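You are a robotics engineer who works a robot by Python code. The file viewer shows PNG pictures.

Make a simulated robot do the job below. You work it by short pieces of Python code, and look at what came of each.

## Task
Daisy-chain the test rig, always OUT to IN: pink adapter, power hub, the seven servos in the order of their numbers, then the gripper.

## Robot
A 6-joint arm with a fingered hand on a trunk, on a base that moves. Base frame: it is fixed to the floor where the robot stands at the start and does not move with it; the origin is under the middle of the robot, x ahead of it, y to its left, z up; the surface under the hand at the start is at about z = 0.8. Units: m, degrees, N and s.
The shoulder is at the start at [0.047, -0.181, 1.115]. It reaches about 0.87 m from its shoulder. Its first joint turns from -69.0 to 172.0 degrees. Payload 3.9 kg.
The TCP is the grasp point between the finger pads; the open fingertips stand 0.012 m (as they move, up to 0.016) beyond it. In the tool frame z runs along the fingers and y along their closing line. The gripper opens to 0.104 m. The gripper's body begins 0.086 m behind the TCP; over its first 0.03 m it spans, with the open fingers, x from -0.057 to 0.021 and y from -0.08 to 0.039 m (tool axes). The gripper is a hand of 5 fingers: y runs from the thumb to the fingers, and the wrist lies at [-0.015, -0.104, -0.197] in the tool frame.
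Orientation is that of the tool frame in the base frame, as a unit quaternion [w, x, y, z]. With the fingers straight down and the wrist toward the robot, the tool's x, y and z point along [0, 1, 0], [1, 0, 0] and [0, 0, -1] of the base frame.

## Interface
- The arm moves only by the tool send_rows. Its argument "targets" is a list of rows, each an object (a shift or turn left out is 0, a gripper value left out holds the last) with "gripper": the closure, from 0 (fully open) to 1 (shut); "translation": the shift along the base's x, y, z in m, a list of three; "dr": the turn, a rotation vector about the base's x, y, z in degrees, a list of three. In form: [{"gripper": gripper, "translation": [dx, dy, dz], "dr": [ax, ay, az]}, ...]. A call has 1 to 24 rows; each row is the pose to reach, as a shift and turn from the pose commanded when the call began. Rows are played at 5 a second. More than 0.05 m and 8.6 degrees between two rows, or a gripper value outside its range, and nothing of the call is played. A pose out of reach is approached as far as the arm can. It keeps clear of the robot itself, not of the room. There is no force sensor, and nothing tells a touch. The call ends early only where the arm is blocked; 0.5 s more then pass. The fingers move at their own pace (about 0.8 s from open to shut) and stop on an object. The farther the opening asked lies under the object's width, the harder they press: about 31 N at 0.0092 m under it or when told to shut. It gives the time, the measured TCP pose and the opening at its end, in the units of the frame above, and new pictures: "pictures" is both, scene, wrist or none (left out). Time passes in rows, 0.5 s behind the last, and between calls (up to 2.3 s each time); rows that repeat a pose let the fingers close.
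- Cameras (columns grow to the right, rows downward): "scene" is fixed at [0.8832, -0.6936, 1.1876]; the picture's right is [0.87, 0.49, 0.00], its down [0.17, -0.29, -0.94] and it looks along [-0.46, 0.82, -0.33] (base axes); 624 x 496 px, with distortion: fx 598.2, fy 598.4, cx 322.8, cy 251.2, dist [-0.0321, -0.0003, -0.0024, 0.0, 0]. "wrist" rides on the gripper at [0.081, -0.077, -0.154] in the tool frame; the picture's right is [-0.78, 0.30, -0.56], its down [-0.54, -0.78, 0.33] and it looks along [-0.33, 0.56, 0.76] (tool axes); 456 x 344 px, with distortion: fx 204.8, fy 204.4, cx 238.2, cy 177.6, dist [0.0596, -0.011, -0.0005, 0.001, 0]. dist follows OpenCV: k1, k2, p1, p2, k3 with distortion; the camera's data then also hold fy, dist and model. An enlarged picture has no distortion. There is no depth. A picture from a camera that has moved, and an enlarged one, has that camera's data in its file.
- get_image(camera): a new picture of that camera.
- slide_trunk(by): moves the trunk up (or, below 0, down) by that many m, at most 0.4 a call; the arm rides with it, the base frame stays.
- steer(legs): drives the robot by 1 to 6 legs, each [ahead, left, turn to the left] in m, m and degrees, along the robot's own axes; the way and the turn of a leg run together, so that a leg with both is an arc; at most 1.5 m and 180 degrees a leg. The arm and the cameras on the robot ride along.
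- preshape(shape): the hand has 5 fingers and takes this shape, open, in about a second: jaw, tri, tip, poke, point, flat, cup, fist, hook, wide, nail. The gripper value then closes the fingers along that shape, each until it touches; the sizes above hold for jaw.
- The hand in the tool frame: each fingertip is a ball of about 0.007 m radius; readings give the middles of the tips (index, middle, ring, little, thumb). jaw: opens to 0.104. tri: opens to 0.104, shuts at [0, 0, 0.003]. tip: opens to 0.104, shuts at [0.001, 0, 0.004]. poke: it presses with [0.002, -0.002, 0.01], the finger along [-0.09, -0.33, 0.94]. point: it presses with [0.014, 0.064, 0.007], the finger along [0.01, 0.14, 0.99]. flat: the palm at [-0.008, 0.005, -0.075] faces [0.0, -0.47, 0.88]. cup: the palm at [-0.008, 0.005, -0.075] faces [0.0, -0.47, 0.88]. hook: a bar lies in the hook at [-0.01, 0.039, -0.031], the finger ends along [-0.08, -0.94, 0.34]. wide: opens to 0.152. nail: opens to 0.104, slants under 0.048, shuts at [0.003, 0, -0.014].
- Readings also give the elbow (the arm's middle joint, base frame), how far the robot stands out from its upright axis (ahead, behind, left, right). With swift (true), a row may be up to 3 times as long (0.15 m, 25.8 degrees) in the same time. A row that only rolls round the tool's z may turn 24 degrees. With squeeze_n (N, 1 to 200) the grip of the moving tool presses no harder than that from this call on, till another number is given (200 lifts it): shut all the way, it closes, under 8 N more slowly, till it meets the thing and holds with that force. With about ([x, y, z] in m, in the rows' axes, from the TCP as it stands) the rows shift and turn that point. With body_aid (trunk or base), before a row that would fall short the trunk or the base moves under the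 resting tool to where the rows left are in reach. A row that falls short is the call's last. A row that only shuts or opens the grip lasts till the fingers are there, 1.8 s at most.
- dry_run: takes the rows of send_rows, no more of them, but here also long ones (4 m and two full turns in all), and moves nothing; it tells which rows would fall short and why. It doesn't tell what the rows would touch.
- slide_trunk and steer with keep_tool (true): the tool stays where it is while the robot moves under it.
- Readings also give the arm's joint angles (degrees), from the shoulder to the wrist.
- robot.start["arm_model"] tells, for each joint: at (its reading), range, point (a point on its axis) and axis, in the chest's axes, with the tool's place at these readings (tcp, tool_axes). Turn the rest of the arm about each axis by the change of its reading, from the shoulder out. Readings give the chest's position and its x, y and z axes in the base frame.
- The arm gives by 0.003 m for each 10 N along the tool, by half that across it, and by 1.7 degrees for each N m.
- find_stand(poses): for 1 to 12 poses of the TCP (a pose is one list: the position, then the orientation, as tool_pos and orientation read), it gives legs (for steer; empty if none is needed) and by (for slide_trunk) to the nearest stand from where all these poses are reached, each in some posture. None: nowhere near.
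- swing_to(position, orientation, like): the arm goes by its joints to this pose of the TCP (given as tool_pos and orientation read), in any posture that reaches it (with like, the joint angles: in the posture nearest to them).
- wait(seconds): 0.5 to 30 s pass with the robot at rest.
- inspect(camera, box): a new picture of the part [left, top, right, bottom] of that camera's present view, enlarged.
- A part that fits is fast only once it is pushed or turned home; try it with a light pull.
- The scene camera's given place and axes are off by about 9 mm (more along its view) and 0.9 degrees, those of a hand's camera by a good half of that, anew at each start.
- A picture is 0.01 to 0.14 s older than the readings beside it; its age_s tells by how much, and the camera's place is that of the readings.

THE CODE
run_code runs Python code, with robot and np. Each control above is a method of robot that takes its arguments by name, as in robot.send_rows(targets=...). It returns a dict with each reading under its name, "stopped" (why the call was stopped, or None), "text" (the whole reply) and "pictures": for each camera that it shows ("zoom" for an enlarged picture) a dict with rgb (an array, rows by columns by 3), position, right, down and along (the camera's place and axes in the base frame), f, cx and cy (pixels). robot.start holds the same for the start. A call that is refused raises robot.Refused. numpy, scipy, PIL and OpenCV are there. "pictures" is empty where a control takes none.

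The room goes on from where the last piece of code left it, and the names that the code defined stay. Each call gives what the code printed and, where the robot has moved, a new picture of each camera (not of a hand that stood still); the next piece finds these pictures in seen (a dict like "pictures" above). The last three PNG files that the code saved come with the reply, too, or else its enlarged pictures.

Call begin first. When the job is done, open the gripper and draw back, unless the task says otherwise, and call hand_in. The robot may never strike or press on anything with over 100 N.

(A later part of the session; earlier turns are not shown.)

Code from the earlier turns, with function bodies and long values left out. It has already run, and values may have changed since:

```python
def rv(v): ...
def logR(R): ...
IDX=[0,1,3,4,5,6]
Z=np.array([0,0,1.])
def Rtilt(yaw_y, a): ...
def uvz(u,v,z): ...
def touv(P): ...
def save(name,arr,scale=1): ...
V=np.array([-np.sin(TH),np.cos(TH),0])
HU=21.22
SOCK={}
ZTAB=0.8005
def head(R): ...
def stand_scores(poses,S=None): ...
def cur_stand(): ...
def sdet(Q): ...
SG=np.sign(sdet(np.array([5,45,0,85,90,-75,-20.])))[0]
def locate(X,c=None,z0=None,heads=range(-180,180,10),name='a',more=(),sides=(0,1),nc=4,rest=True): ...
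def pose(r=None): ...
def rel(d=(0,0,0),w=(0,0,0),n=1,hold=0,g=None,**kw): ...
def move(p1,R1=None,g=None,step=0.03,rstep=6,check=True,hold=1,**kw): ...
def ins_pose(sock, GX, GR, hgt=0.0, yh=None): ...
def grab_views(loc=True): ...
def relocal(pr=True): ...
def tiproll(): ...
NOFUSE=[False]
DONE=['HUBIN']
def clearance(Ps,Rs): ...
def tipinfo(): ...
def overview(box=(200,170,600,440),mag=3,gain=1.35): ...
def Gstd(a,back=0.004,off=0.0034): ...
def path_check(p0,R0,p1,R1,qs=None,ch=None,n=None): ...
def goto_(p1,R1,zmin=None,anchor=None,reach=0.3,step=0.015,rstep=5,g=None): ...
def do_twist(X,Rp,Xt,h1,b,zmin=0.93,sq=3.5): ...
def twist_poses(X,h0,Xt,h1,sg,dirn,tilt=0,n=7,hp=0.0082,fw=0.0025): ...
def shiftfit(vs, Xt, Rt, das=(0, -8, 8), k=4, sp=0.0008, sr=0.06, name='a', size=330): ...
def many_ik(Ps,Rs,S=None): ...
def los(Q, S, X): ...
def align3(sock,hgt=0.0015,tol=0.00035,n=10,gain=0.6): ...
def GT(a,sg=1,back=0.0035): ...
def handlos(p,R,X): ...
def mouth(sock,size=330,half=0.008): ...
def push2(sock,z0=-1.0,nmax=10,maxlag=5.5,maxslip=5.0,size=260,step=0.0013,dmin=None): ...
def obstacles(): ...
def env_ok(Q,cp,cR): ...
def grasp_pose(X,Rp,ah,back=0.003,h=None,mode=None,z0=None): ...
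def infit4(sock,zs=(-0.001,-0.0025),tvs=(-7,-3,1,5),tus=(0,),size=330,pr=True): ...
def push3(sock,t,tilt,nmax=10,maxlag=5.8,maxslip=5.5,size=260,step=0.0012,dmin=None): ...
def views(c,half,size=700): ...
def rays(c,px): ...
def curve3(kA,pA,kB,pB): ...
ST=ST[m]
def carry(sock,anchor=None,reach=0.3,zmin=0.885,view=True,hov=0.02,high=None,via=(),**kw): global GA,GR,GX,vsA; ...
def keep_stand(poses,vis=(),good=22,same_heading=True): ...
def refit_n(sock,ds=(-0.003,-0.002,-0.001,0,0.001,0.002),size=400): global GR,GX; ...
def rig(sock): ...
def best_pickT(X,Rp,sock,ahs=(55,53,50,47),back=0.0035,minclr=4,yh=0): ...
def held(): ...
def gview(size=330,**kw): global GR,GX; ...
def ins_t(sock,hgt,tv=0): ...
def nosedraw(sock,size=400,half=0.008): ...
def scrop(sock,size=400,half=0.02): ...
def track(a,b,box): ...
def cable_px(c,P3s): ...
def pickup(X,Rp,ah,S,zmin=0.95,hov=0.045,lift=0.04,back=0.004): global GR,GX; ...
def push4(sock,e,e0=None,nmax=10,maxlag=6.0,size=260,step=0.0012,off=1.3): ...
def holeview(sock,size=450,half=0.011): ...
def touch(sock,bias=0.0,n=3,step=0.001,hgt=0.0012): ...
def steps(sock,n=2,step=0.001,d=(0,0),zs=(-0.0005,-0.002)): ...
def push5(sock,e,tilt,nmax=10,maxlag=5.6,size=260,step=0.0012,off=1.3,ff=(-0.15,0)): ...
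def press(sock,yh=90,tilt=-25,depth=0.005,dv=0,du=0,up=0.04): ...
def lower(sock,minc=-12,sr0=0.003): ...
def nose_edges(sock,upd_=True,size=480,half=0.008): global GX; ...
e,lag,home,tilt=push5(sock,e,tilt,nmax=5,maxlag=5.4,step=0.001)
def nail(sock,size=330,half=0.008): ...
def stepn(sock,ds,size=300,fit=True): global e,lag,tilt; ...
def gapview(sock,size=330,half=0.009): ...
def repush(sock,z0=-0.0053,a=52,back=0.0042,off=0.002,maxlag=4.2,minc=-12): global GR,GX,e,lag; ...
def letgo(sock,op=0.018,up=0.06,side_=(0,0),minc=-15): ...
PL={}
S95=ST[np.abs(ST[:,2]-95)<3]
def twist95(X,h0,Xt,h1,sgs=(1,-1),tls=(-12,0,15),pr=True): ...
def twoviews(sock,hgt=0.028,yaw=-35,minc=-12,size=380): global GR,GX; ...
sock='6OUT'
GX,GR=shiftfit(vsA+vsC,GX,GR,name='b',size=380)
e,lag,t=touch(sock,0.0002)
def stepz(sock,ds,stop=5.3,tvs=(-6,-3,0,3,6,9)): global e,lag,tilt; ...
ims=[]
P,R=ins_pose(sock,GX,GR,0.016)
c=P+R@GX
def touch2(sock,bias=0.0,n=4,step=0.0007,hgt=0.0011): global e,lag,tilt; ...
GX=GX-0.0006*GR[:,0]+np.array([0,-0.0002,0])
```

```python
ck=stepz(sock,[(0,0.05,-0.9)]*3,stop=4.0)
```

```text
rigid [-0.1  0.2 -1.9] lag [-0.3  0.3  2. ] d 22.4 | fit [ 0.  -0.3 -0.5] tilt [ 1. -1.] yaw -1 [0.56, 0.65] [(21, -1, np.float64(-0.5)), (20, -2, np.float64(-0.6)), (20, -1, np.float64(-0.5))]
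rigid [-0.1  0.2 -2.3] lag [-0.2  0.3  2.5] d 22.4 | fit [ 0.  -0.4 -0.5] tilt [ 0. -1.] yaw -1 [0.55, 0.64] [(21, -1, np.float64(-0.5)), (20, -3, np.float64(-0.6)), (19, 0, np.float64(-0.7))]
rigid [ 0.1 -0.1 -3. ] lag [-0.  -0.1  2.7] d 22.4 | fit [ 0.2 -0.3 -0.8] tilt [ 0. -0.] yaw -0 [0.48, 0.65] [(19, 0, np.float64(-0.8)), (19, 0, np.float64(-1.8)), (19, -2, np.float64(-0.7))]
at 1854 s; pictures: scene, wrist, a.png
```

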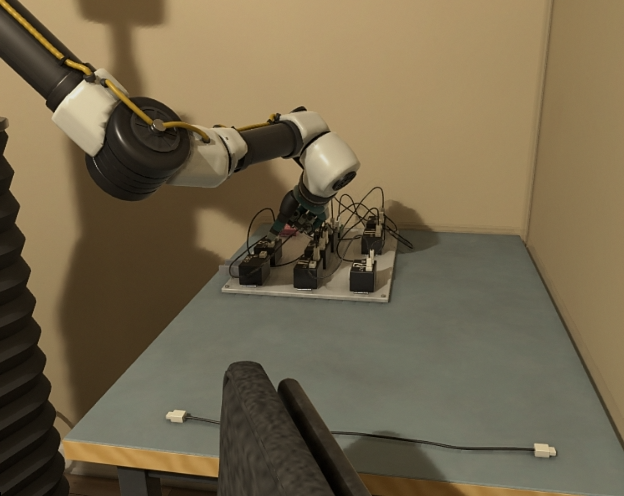

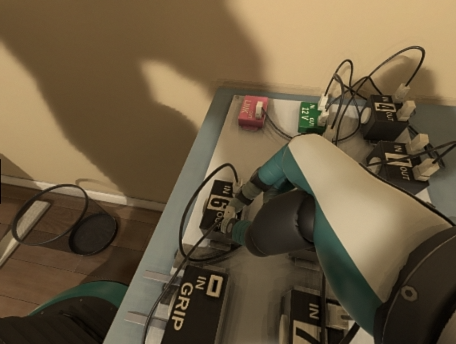

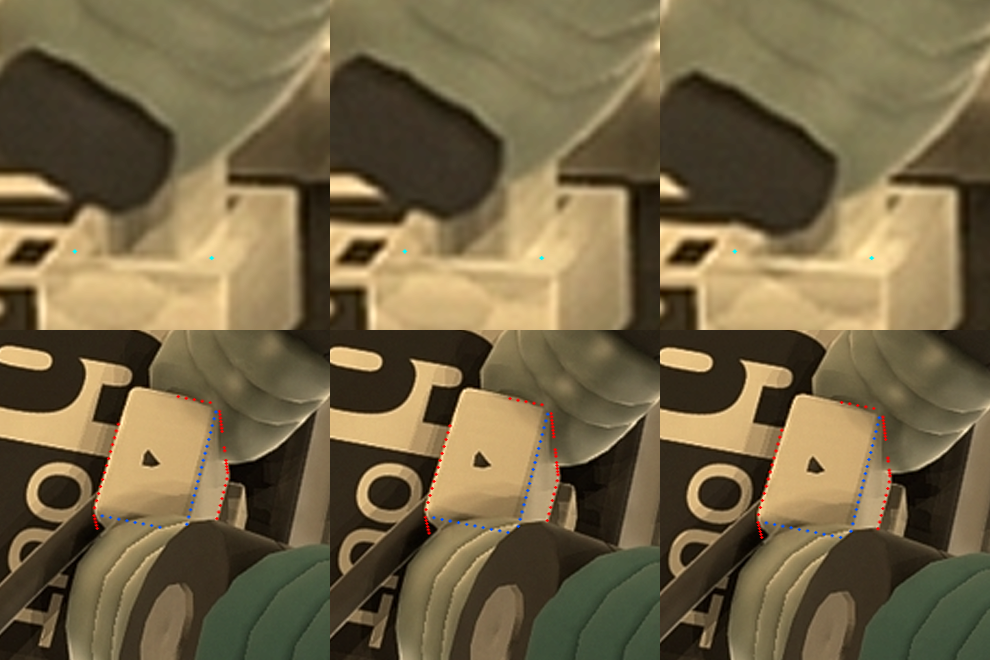

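```python
ck=stepz(sock,[(0,0,-1.0)]*5,stop=5.0)
```

```text
rigid [ 0.3  0.4 -3.7] lag [0.1 0.4 3. ] d 22.4 | fit [ 0.3 -0.2 -1.5] tilt [ 0. -1.] yaw -0 [0.49, 0.63] [(18, -1, np.float64(-1.5)), (18, -2, np.float64(-1.8)), (18, -6, np.float64(-3.2))]
rigid [ 0.7  0.5 -4.1] lag [0.6 0.5 3.6] d 22.1 | fit [ 0.2 -0.3 -2.5] tilt [-1. -3.] yaw -1 [0.46, 0.69] [(18, -3, np.float64(-2.5)), (18, -2, np.float64(-1.8)), (18, -6, np.float64(-3.5))]
rigid [ 1.   0.6 -4.4] lag [0.9 0.7 4.4] d 22.1 | fit [ 0.3 -0.3 -2.5] tilt [-2. -4.] yaw -1 [0.51, 0.68] [(18, -4, np.float64(-2.5)), (18, -6, np.float64(-2.8)), (18, -4, np.float64(-3.3))]
rigid [ 1.3  0.8 -5.1] lag [1.1 0.9 4.6] d 22.1 | fit [ 0.1 -0.1 -3.2] tilt [-3. -4.] yaw -2 [0.39, 0.68] [(18, -4, np.float64(-3.2)), (18, -6, np.float64(-3.6)), (17, -1, np.float64(-2.8))]
rigid [ 0.9  1.1 -5.9] lag [0.7 1.1 4.8] d 22.1 | fit [ 0.2 -0.2 -4. ] tilt [-1. -7.] yaw -1 [0.47, 0.68] [(18, -7, np.float64(-4.0)), (17, -7, np.float64(-4.7)), (17, -3, np.float64(-3.8))]
at 1857 s; pictures: scene, wrist, a.png
```

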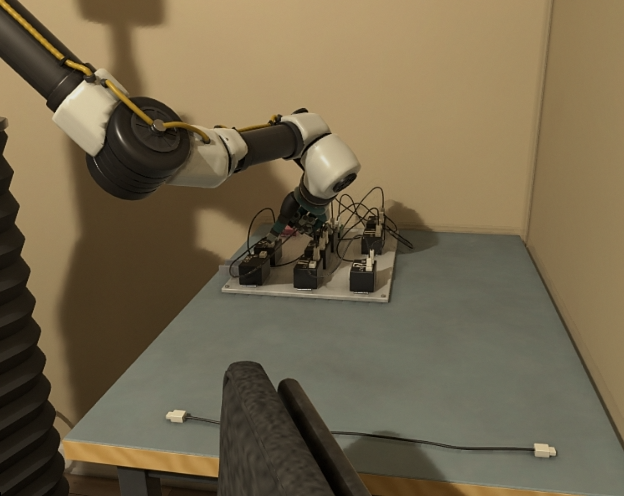

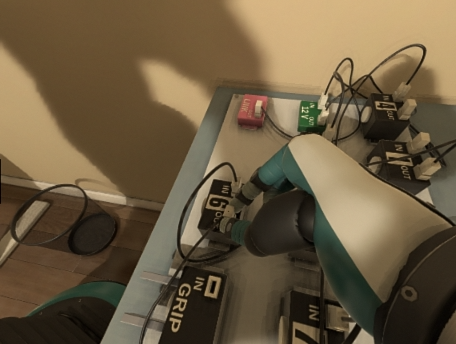

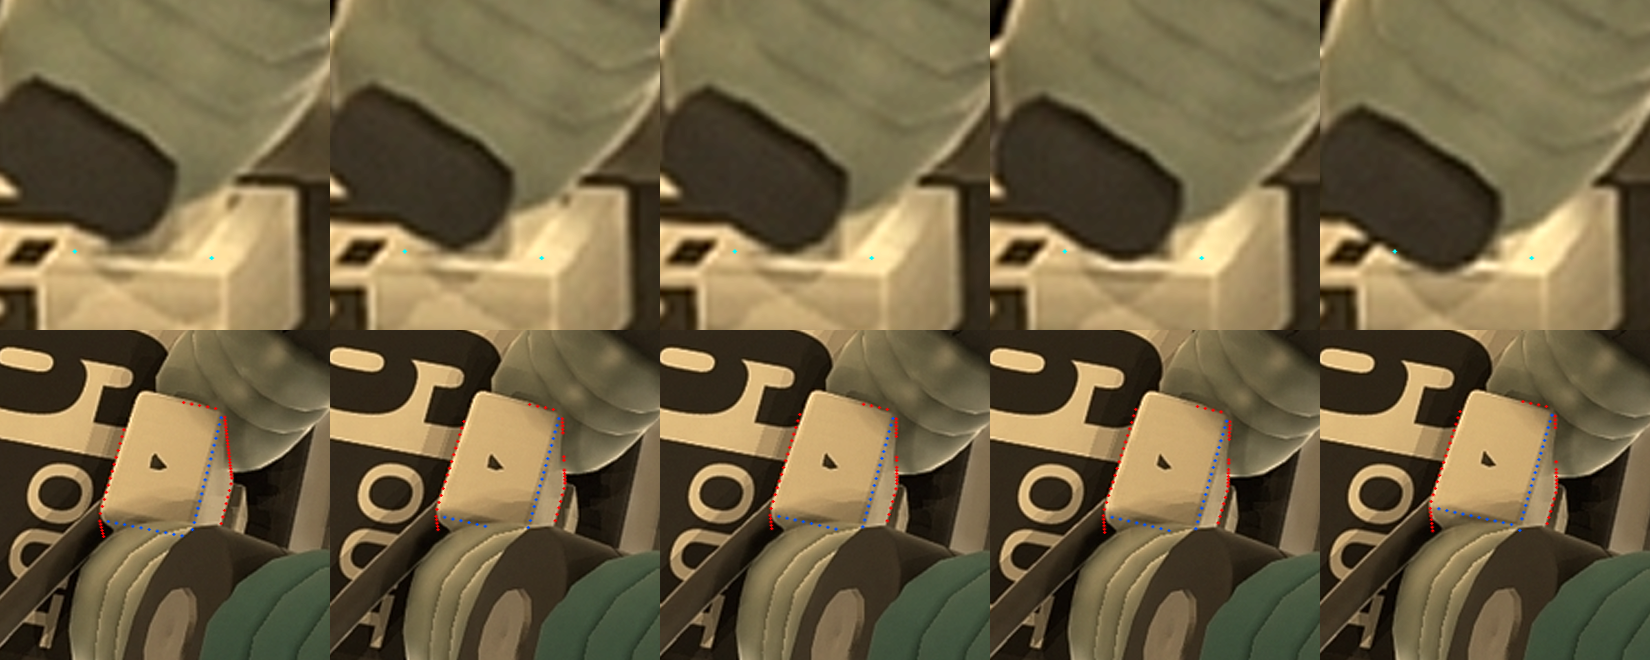

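```python
ck=stepz(sock,[(-0.2,-0.8,-0.2),(-0.1,-0.7,-0.3),(0,-0.4,-0.6),(0,-0.2,-0.8)],stop=5.8)
```

```text
rigid [ 0.2  0.6 -7.3] lag [0.3 1.4 3.7] d 22.1 | fit [ 0.3 -0.1 -5.2] tilt [ 1. -3.] yaw -1 [0.25, 0.65] [(17, -3, np.float64(-5.2)), (17, -4, np.float64(-5.8)), (16, -6, np.float64(-5.6))]
rigid [ 0.1 -0.1 -7.4] lag [0.3 1.4 3.8] d 22.1 | fit [ 0.4 -0.  -5.1] tilt [ 1. -0.] yaw -1 [0.25, 0.68] [(17, 0, np.float64(-5.1)), (17, -3, np.float64(-6.1)), (17, -3, np.float64(-5.5))]
rigid [ 0.2 -0.1 -7.6] lag [0.3 1.9 4.2] d 22.1 | fit [ 0.5 -0.  -5.3] tilt [ 1. -0.] yaw -1 [0.25, 0.68] [(17, 0, np.float64(-5.3)), (17, -3, np.float64(-5.8)), (17, -3, np.float64(-6.2))]
rigid [ 0.7 -0.2 -8.1] lag [0.9 1.9 4.5] d 22.1 | fit [ 0.4  0.1 -6. ] tilt [-0. -0.] yaw -1 [0.25, 0.68] [(18, 0, np.float64(-6.0)), (18, 0, np.float64(-5.9)), (17, -3, np.float64(-6.5))]
at 1860 s; pictures: scene, wrist, a.png
```

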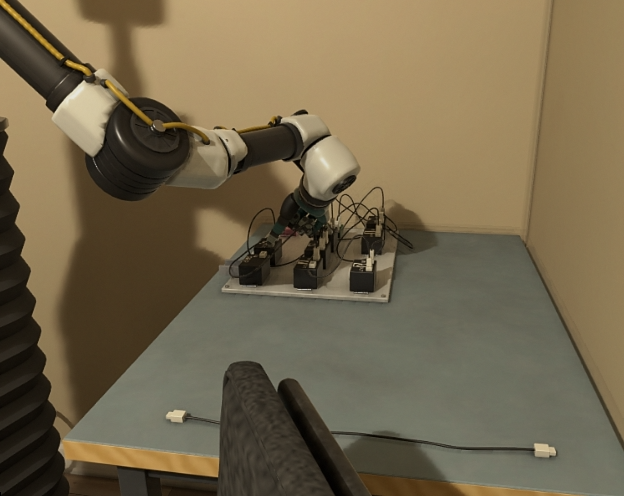

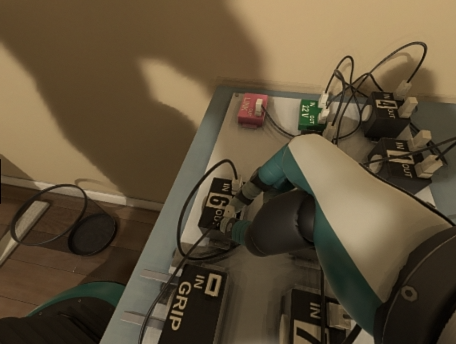

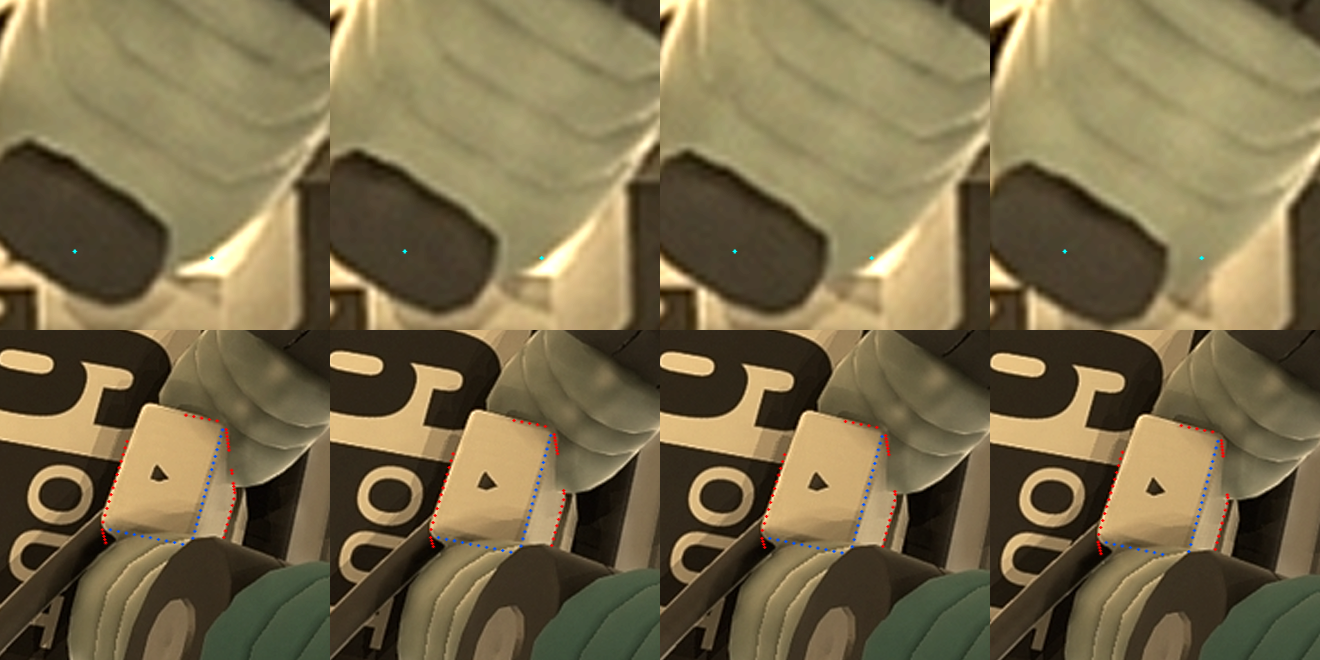

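```python
ck=stepz(sock,[(0,0.2,-0.7),(0,0.2,-0.5)],stop=5.6)
letgo(sock,op=0.018,up=0.06,side_=(0.0,-0.003))
```

```text
rigid [ 1.  -0.1 -8.4] lag [1.2 1.8 4.9] d 22.1 | fit [ 0.3 -0.1 -6.1] tilt [-1. -1.] yaw -1 [0.25, 0.67] [(17, -1, np.float64(-6.1)), (17, -3, np.float64(-6.6)), (16, -4, np.float64(-7.0))]
rigid [ 1.2  0.  -8.6] lag [1.4 1.7 5.3] d 22.1 | fit [ 0.1 -0.5 -6.5] tilt [-2. -4.] yaw -2 [0.25, 0.67] [(18, -4, np.float64(-6.5)), (17, 0, np.float64(-6.1)), (17, -5, np.float64(-7.0))]
6OUT tip [-0.08 -0.14 -5.98] tilt [-0.9 -0.8] [(0.55, 89)]
at 1866 s; pictures: scene, wrist, a.png, b.png
```

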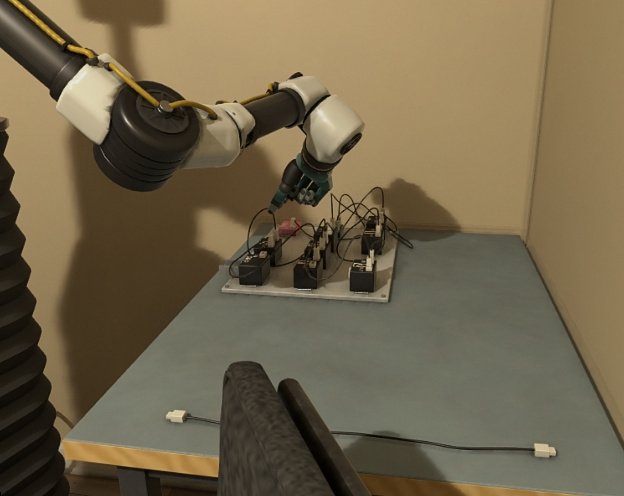

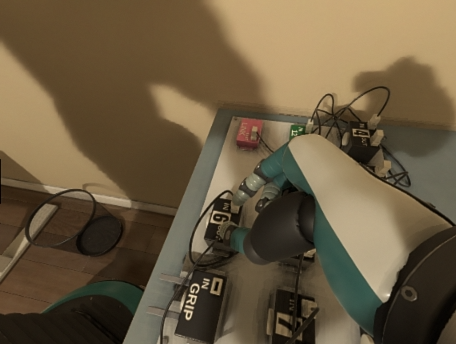

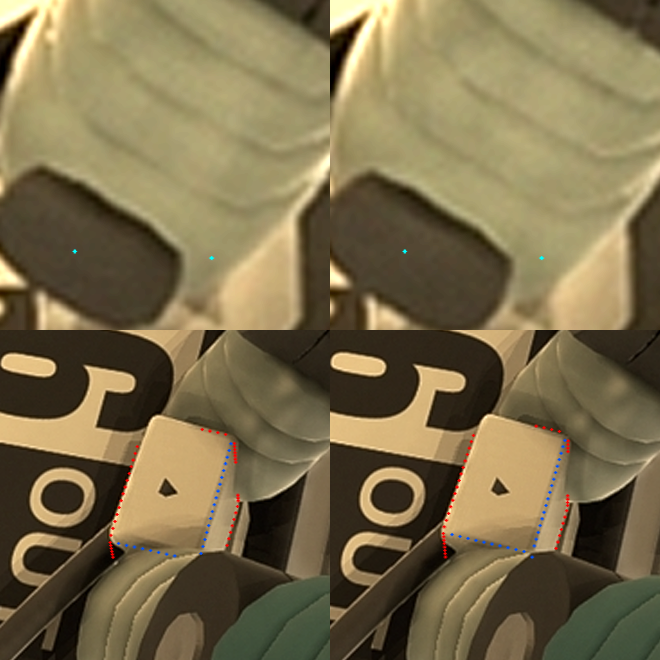

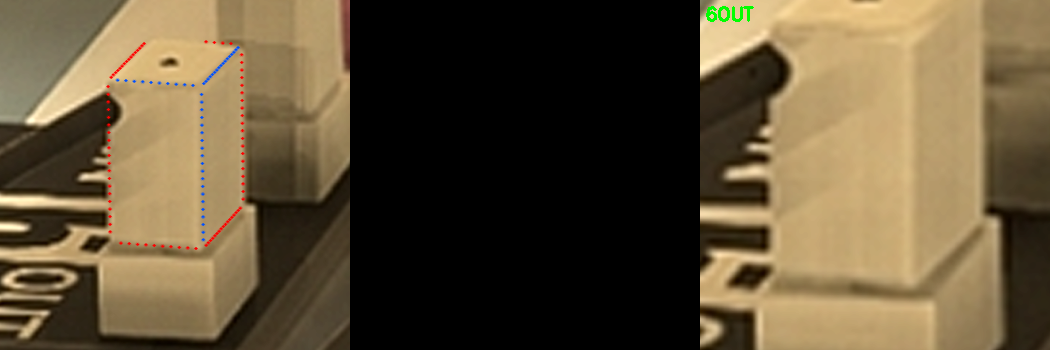

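```python
DONE.append('6OUT')
p,R=pose(); move(p+uvz(0.005,-0.015,0.04),R,step=0.012,minc=-20)
save('b',overview((215,180,395,310),6))
for nm in ('3a','3b'):
    X,Rp=PL[nm]; print(nm,touv(X)); 
    pk,Rk=grasp_pose(X,Rp,53,0.0035,h=0.0074,z0=ZTAB); sc,_=stand_scores([(pk,Rk),(pk+0.045*Z,Rk)]); print(clearance([pk],[Rk]),sc.max().round(),ST[sc.argmax()])
X,Rp=PL['3a']
for Xt,h1 in ((uvz(0.60,-0.24,X[2]),5),(uvz(0.62,-0.28,X[2]),0)):
    try: b=twist95(X,head(Rp),Xt,h1)
    except Exception as ex: print(ex)
```

```text
3a [ 0.7056 -0.4438  0.8047]
(-78.1, 'chair', 30) -99.0 [-0.16 -0.36 25.    0.  ]
3b [ 0.32   -0.4444  0.8047]
(19.1, 'table', 5) 11.0 [-0.08   -0.0275 75.      0.2   ]
5 (-1, 1, -12) [-0.12 -0.36 94.4   0.1 ] (25.6, 'table', 10)
7 (-1, -1, -12) [-0.12 -0.36 94.4   0.1 ] (25.6, 'table', 10)
at 1868 s; pictures: scene, wrist, b.png
```

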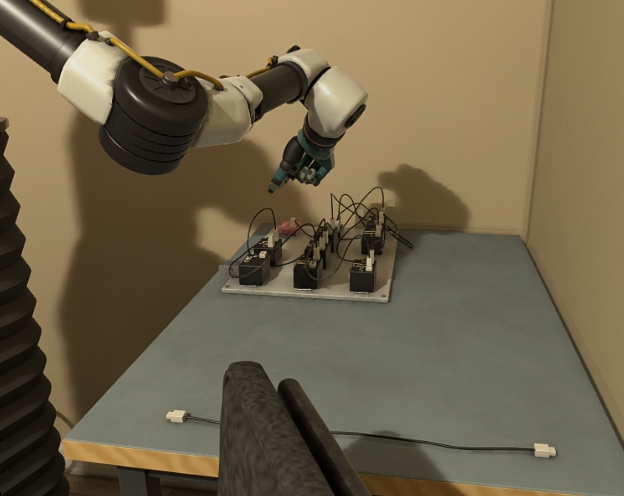

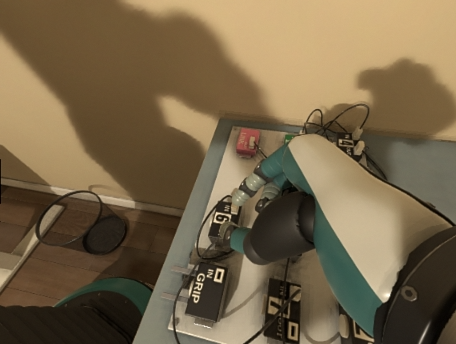

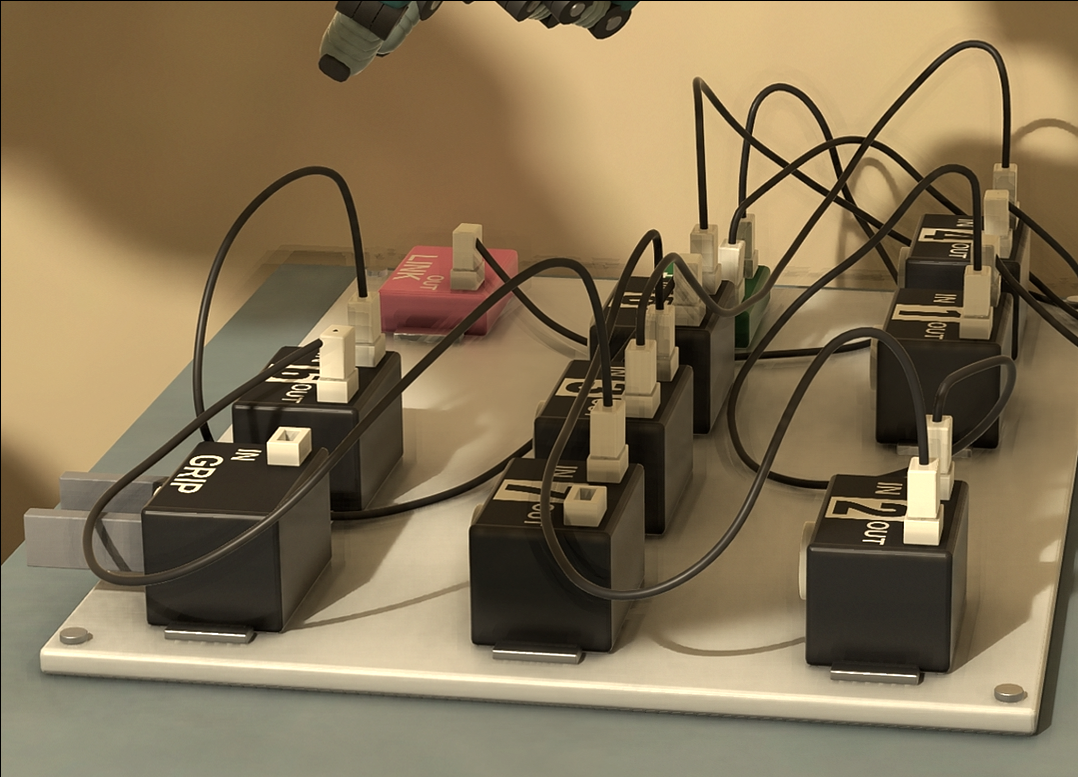

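```python
X,Rp=PL['3a']; Xt=uvz(0.61,-0.27,X[2])
for h1 in (15,0,-10):
    for tl in (-20,-12,-5,5):
        L,dh=twist_poses(X,head(Rp),Xt,h1,-1,1 if h1>head(Rp) else -1,tl); sc,Q=stand_scores(L+[(L[0][0]+0.05*Z,L[0][1]),(L[-1][0]+0.04*Z,L[-1][1])],S95); i=sc.argmax()
        print(h1,tl,round(sc[i]),S95[i].round(3),clearance([a for a,b_ in L],[b_ for a,b_ in L]),Q[0,i][IDX].round(),Q[-3,i][IDX].round())
```

```text
15 -20 17 [-0.08 -0.36 95.    0.2 ] (20.9, 'table', 12) [  3.  49.  42.  16. -76. 146.] [  4.  36.  67.  -1. -92. 146.]
15 -12 6 [-0.08  -0.265 95.     0.2  ] (25.6, 'table', 10) [ -1.  54.  31.  29. -69. 132.] [-14.  49.  77.  21. -91. 148.]
15 -5 9 [-0.045 -0.265 95.     0.2  ] (8.6, 'bwall', 31) [-15.  58.  47.  42. -77. 135.] [-16.  50.  82.  26. -97. 147.]
15 5 4 [-0.015 -0.218 95.     0.2  ] (-20.8, 'bwall', 31) [-19.  60.  43.  52. -78. 125.] [-27.  58.  87.  43. -95. 148.]
0 -20 11 [-0.08  -0.312 95.     0.2  ] (20.9, 'table', 12) [ -8.  53.  46.  24. -72. 148.] [  3.  39.  65.   7. -98. 157.]
0 -12 6 [-0.08  -0.265 95.     0.2  ] (25.6, 'table', 10) [ -1.  54.  31.  29. -69. 132.] [ -4.  46.  68.  22. -98. 154.]
0 -5 9 [-0.045 -0.265 95.     0.2  ] (8.6, 'bwall', 31) [-15.  58.  47.  42. -77. 135.] [  -8.   48.   75.   30. -103.  154.]
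0 5 7 [-0.015 -0.218 95.     0.2  ] (-20.8, 'bwall', 31) [-19.  60.  43.  52. -78. 125.] [ -21.   57.   81.   49. -100.  155.]
-10 -20 8 [-0.08 -0.36 95.    0.2 ] (20.9, 'table', 12) [  3.  49.  42.  16. -76. 146.] [ 21.  33.  45.  -1. -98. 159.]
-10 -12 6 [-0.08  -0.265 95.     0.2  ] (25.6, 'table', 10) [ -1.  54.  31.  29. -69. 132.] [   2.   45.   61.   22. -101.  158.]
-10 -5 6 [-0.045 -0.265 95.     0.2  ] (8.6, 'bwall', 31) [-15.  58.  47.  42. -77. 135.] [  -3.   47.   69.   32. -106.  159.]
-10 5 4 [-0.015 -0.218 95.     0.2  ] (-20.8, 'bwall', 31) [-19.  60.  43.  52. -78. 125.] [ -17.   57.   76.   54. -102.  160.]
at 1868 s; pictures: none, as the robot has not moved
```

```python
Xt=uvz(0.595,-0.245,X[2]); S=np.array([-0.08,-0.36,cur_stand()[2],0.2])
L,dh=twist_poses(X,head(Rp),Xt,4,-1,1,-20); sc,Q=stand_scores(L+[(L[0][0]+0.05*Z,L[0][1]),(L[-1][0]+0.04*Z,L[-1][1])],S[None]); print(sc,dh); assert sc[0]>9
im=do_twist(X,Rp,Xt,4,(0,sc[0],-1,1,-20,S,None),zmin=0.96); X,Rp=locate(Xt,heads=range(-40,61,10),sides=(0,),name='b'); save('a',im)
```

```text
[10.3215] 3.8702318738884003
ride [ 0.39 -0.08  0.95] -> [ 0.47 -0.13  0.95]
stand [-0.075 -0.358 94.6    0.2  ]
hand corr [ 0.  -0.7 -0. ] [(65, 65)]
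hand corr [-0.2 -0.7  0. ] [(81, 81)]
idx [1.2, 10.0, 4.1] th [1.3, -11.2, 3.0] d 21.2 w 6.7
idx [1.3, 10.7, 4.0] th [1.3, -11.2, 3.0] d 21.9 w 6.7
plug [ 0.5979 -0.2411  0.8047] head 27.3 up [-0.01 -0.03  1.  ] score 1.16 iou 0.86 next [(1.14, 0, 27), (1.14, 0, 27), (1.11, 0, 27)]
at 1892 s; pictures: scene, wrist, b.png, a.png
```

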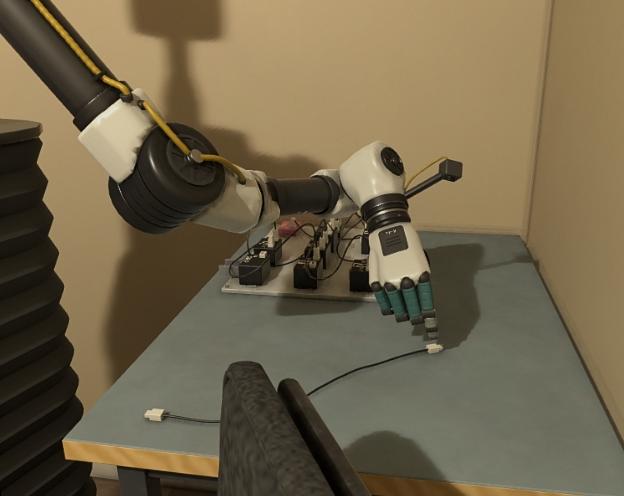

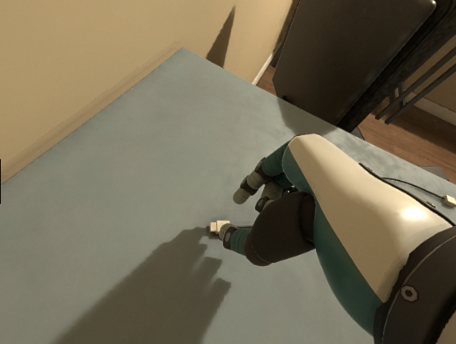

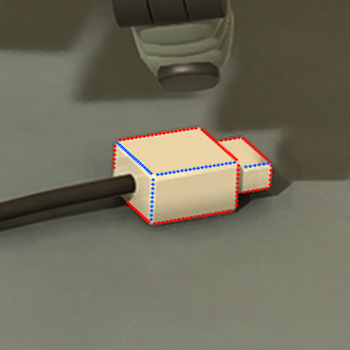

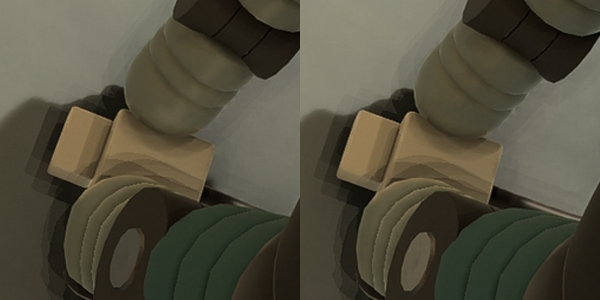

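```python
Xt=uvz(0.60,-0.235,X[2]); b=twist95(X,head(Rp),Xt,-68,sgs=(1,),tls=(0,8,15,22))
_,sc,sg,dirn,tl,S,cl=b; L,dh=twist_poses(X,head(Rp),Xt,-68,sg,dirn,tl); sc,Q=stand_scores(L+[(L[-1][0]+0.04*Z,L[-1][1])],S[None]); print(sc,Q[:,0][:,IDX].round(),(SG*sdet(Q[:,0])).round(2))
```

```text
10 (1, -1, 15) [-0.12 -0.36 94.6   0.2 ] (30.7, 'table', 10)
9 (1, -1, 22) [-0.12 -0.36 94.6   0.2 ] (30.5, 'table', 5)
5 (1, -1, 0) [-0.08  -0.312 94.6    0.2  ] (28.7, 'table', 10)
[10.3388] [[  12.   57.   39.  100.  -63. -109.]
 [  -5.   60.   58.  103.  -43.  -84.]
 [ -14.   61.   69.   85.  -29.  -50.]
 [ -17.   56.   74.   51.  -26.   -8.]
 [ -15.   52.   74.   27.  -33.   21.]
 [ -10.   48.   73.   14.  -44.   39.]
 [  -3.   43.   70.    6.  -55.   50.]
 [  -8.   49.   79.   11.  -60.   53.]] [0.24 0.3  0.23 0.26 0.33 0.44 0.56 0.5 ]
at 1892 s; pictures: none, as the robot has not moved
```

```python
im=do_twist(X,Rp,Xt,-68,b,zmin=0.93); X,Rp=locate(Xt,heads=range(-80,11,10),sides=(0,),name='b'); save('a',im)
```

```text
ride [ 0.64 -0.18  0.95] -> [ 0.59 -0.19  0.95]
stand [-0.123 -0.359 94.8    0.2  ]
hand corr [0.4 0.3 0.8] [(76, 76)]
hand corr [ 0.  -0.1  0.4] [(80, 80)]
idx [1.0, 12.1, 3.0] th [1.6, -11.0, 2.4] d 23.1 w 16.4
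idx [1.0, 12.1, 3.0] th [1.6, -11.0, 2.4] d 23.1 w 13.5
plug [ 0.6035 -0.2369  0.8047] head -32.3 up [ 0.   -0.03  1.  ] score 1.14 iou 0.88 next [(1.14, 0, -32), (1.09, 0, -32), (1.07, 0, -32)]
at 1917 s; pictures: scene, wrist, b.png, a.png
```

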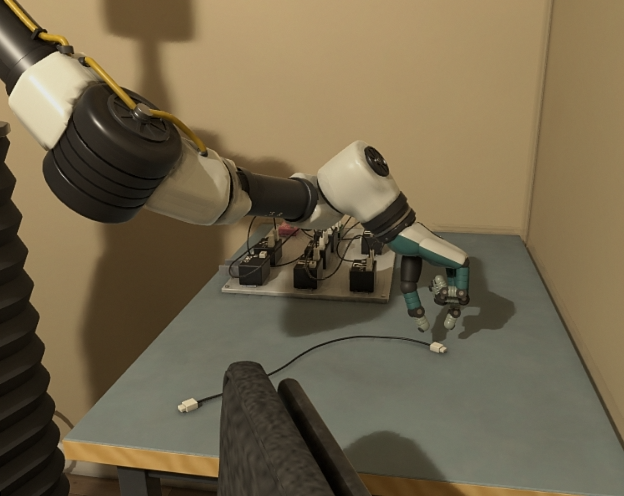

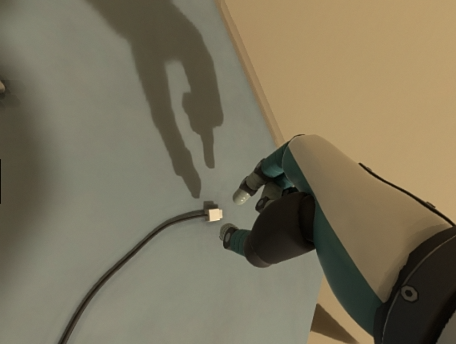

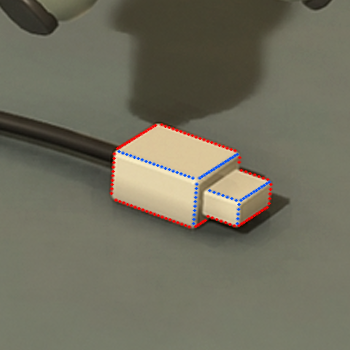

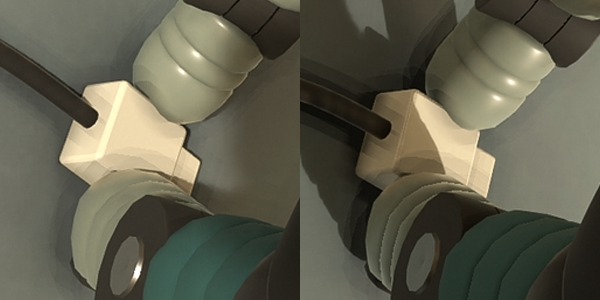

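```python
sock='GIN'; PI=[ins_pose(sock,*Gstd(48),-0.007),ins_pose(sock,*Gstd(48),0.03)]; S=np.array([-0.08,-0.36,cur_stand()[2],0.2]); pk,Rk=grasp_pose(X,Rp,54,0.0035,h=0.0074,z0=ZTAB)
sc,Q=stand_scores(PI,S[None]); print(clearance([pk],[Rk]),stand_scores([(pk,Rk),(pk+0.045*Z,Rk)],S[None])[0],sc,los(Q[0],S[None],PI[0][0]-0.012*Z),clearance([PI[0][0]],[PI[0][1]]))
ok=pickup(X,Rp,54,S,zmin=0.90,back=0.0045); print(ok)
```

```text
(17.6, 'table', 31) [25.4379] [31.261] [0.0228] (-7.0, '7INroot', 20)
clr (17.6, 'table', 31)
ride [ 0.58 -0.24  0.96] -> [ 0.62 -0.24  0.96]
stand [-0.078 -0.36  94.7    0.2  ]
hand corr [ 0.4 -0.8  1.2] [(64, 69)]
hand corr [ 0.3 -0.8  0.6] [(74, 74)]
hand corr [0.3 0.  0.8] [(68, 68)]
final off [0.2 0.7 1.5]
PC in plug [-4.7  1.6  3. ]
idx [1.3, 12.7, 4.7] th [0.0, -9.5, 2.7] d 22.3 w 3.6
idx [1.3, 12.7, 4.7] th [-0.6, -10.7, 3.0] d 23.5 w 5.7
in hand [ 0.6 -1.2  9.2] W a 53.9 n.y 0.1 roll 0.0 pinch in plug [-4.7  1.2  3.3] 
idx [1.3, 12.7, 4.7] th [-0.6, -10.7, 3.0] d 23.5 w 5.7
True
at 1930 s; pictures: scene, wrist, a.png
```

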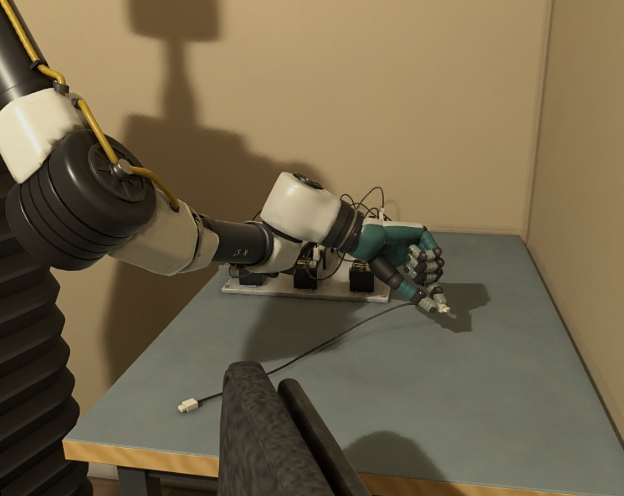

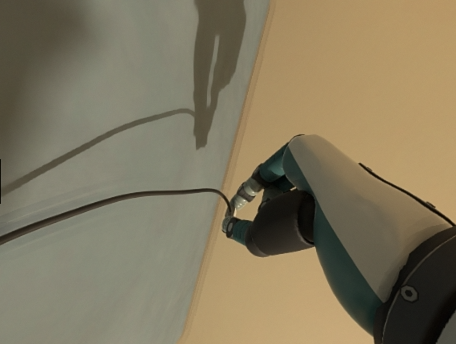

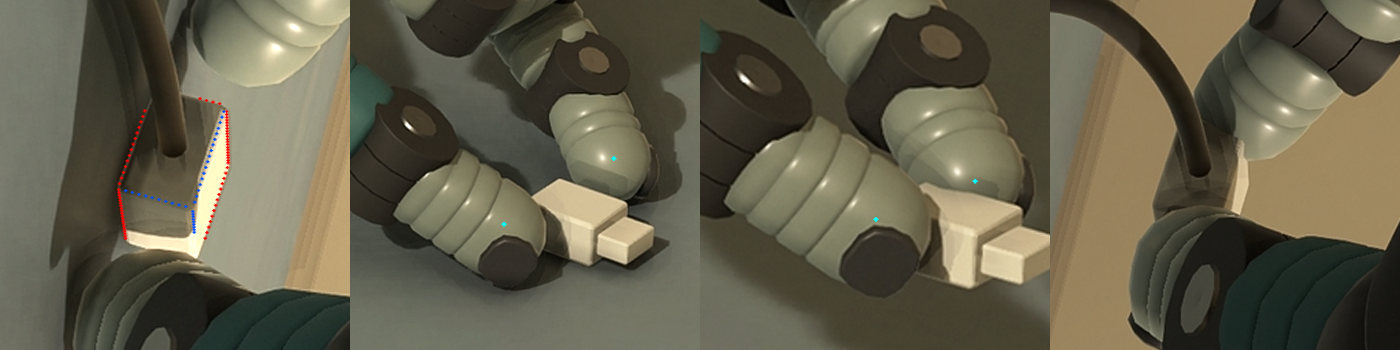

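```python
p,R=pose(); goto_(p+uvz(-0.02,0.04,0.035),R); goto_(uvz(0.507,-0.125,0.915),Rtilt(HU+28,0),zmin=0.9); print(tipinfo())
pH,RHh=ins_pose(sock,GX,GR,0.02); p,R=pose(); w=logR(RHh@R.T)
goto_(uvz(0.41,-0.10,0.94),rv(w*0.3)@R,zmin=0.912); relocal(); vsA=grab_views(); GX,GR=shiftfit(vsA,GX,GR,name='a',size=400); print(tiproll())
pH,RHh=ins_pose(sock,GX,GR,0.02); goto_(uvz(0.33,-0.04,0.945),RHh,zmin=0.935); print(tipinfo()); save('b',overview((190,130,430,375),4))
```

```text
idx [1.3, 12.7, 4.7] th [-0.6, -10.7, 3.0] d 23.5 w 5.7
reloc [ 0.7 -0.3  0.7] 10 0.15
reloc [-0. -0. -0.] 10 0.19
in hand [-0.4 -1.3  9.5] W a 50.9 n.y 2.2 roll 4.4 pinch in plug [-5.3  1.3  3. ] [(0.51, 94), (0.6, 33)]
in hand [-0.5 -1.3  9.5] W a 50.9 n.y 2.3 roll 4.4 pinch in plug [-5.3  1.3  3. ] [(0.51, 94), (0.6, 33)]
tips d 23.5 roll 6.2 ny -2.5
idx [1.3, 12.7, 4.7] th [-0.6, -10.7, 3.0] d 23.5 w 5.7
at 1941 s; pictures: scene, wrist, a.png, b.png
```

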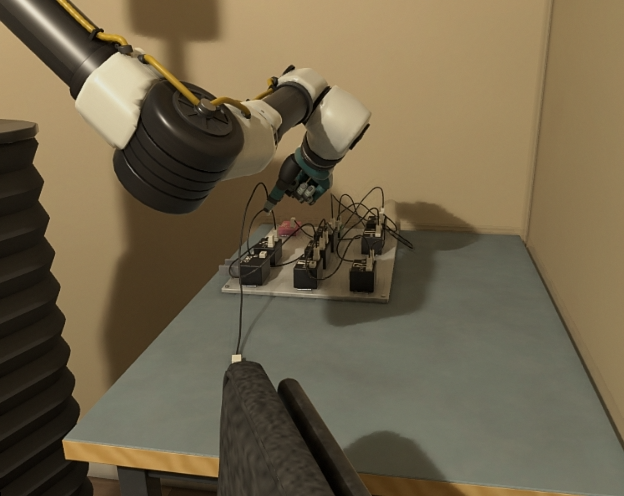

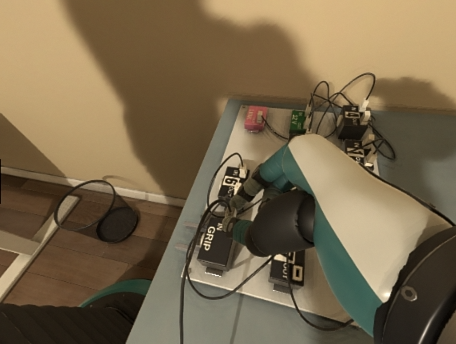

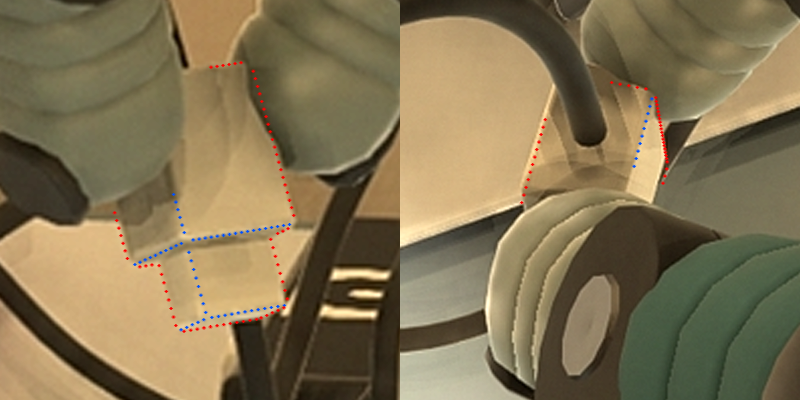

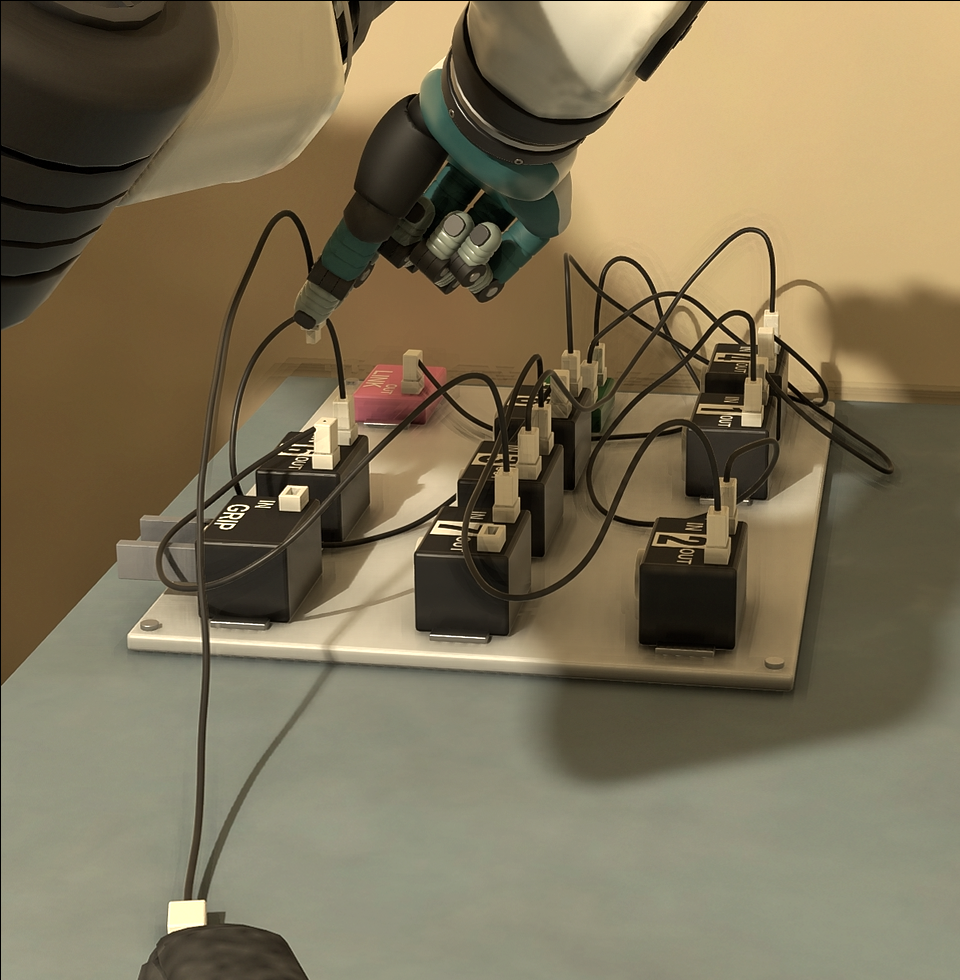

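```python
move(*ins_pose(sock,GX,GR,0.055),step=0.012,minc=-12)
P,R=ins_pose(sock,GX,GR,0.03); c=P+R@GX; Q=rv(np.radians(-30)*Z); print(clearance([P,c+Q@(P-c)],[R,Q@R]),many_ik([c+Q@(P-c)],[Q@R])[0],path_check(P,R,c+Q@(P-c),Q@R)[0])
vsB,vsC=twoviews(sock,hgt=0.03,yaw=-28); save('b',overview((200,150,400,330),4))
```

```text
(9.1, '7INroot', 16) [19.1932] True
reloc [0.8 0.5 1.1] 10 0.17
reloc [ 0. -0.  0.] 10 0.18
in hand [ 0.2 -1.2  8.7] W a 49.3 n.y -0.2 roll 5.8 pinch in plug [-4.3  0.9  3.1] [(0.51, 78), (0.62, 36)]
in hand [ 0.2 -1.4  8.7] W a 49.4 n.y 1.3 roll 5.0 pinch in plug [-4.3  1.2  3.1] [(0.51, 78), (0.62, 35)]
reloc [-0.3  0.4 -0.8] 8 0.08
reloc [-0.  0.  0.] 8 0.07
in hand [-0.  -1.8  8.7] W a 51.1 n.y 0.4 roll 2.0 pinch in plug [-4.5  1.7  2.8] [(0.6, 46), (0.62, 33)]
in hand [-0.  -1.8  8.7] W a 51.1 n.y 0.1 roll 1.8 pinch in plug [-4.5  1.8  2.8] [(0.6, 47), (0.63, 33)]
in hand [ 0.1 -1.7  8.6] W a 51.5 n.y 2.2 roll 1.9 pinch in plug [-4.3  1.7  2.8] [(0.48, 77), (0.67, 33), (0.58, 45), (0.62, 33)]
in hand [ 0.1 -1.7  8.6] W a 51.4 n.y 1.7 roll 2.4 pinch in plug [-4.3  1.7  2.8] [(0.49, 77), (0.68, 33), (0.59, 45), (0.62, 33)]
tips d 23.5 roll 6.2 ny -2.0
at 1946 s; pictures: scene, wrist, a.png, b.png
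```

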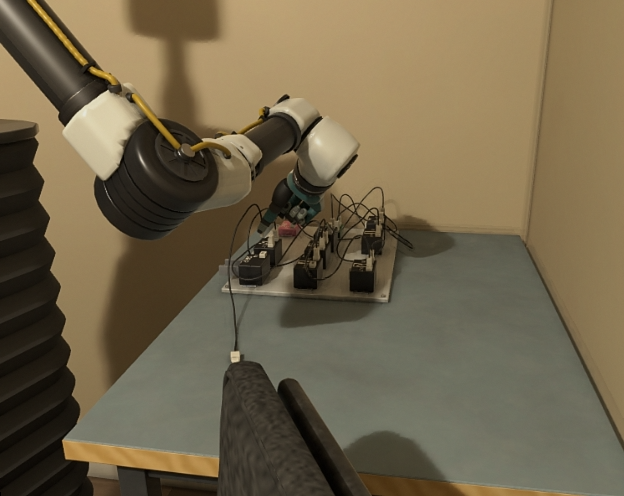

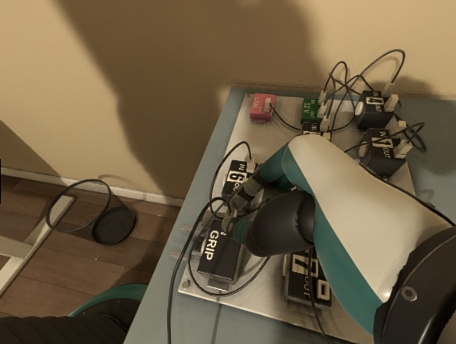

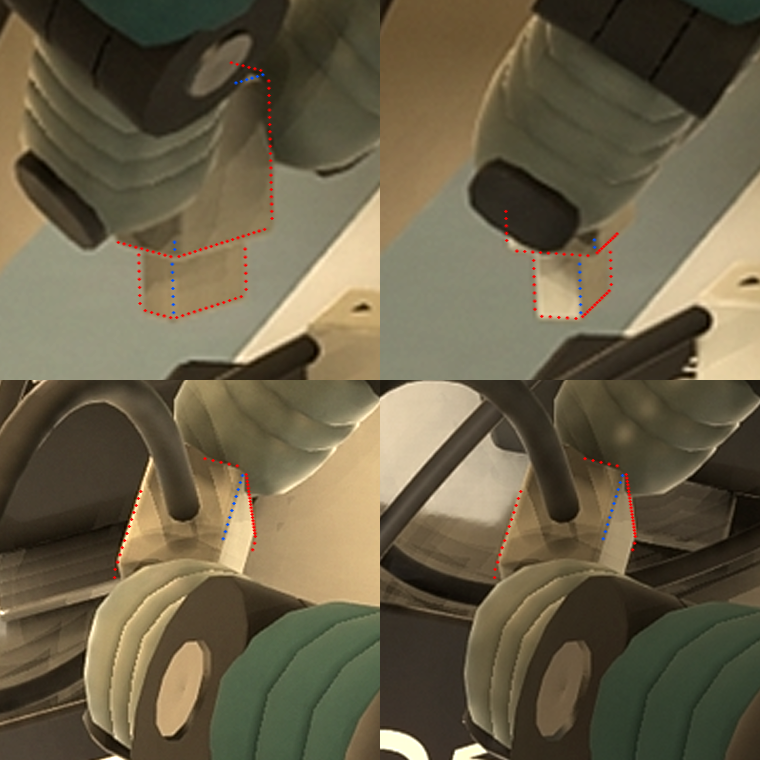

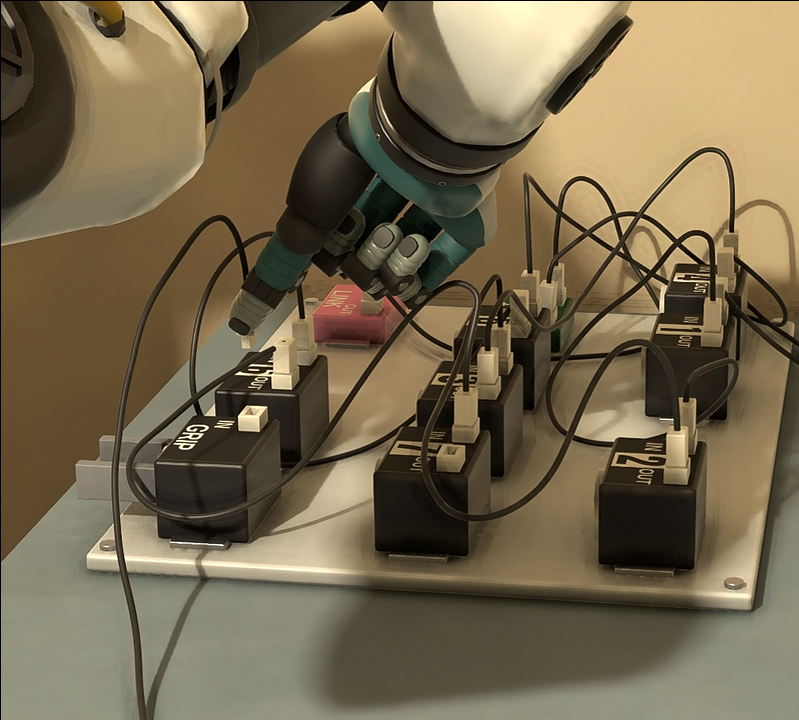

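```python
lower(sock,minc=-14,sr0=0.015); dx,dy,im,R=nose_edges(sock,size=330); save('b',overview((200,150,400,330),4))
```

```text
reloc [ 0.  -0.2 -0.2] 8 0.09
idx [1.3, 12.7, 4.7] th [-0.6, -10.7, 3.0] d 23.5 w 5.7
tip-sock [0.34 0.44 7.58] tilt [ 0.1 -0.1] yaw -0.5 [(0.69, 43), (0.72, 32)] loc 10 | vs rigid [ 0.  -0.  -0.2] tips d 23.5 roll 6.2 ny -2.0
in hand [-0.  -1.7  8.8] W a 51.4 n.y 1.6 roll 2.1 pinch in plug [-4.5  1.8  2.8] 
tip-sock [-0.12  0.14  4.42] tilt [ 0.2 -0.1] yaw 0.1 [(0.72, 43), (0.71, 32)] loc 10 | vs rigid [ 0.  0. -0.] tips d 23.5 roll 6.2 ny -2.0
in hand [-0.  -1.7  8.8] W a 51.3 n.y 1.6 roll 2.0 pinch in plug [-4.5  1.8  2.8] 
nose dx 0.62 dy 0.69 rigid [-0.11  0.12  4.46]
at 1948 s; pictures: scene, wrist, a.png, b.png
```

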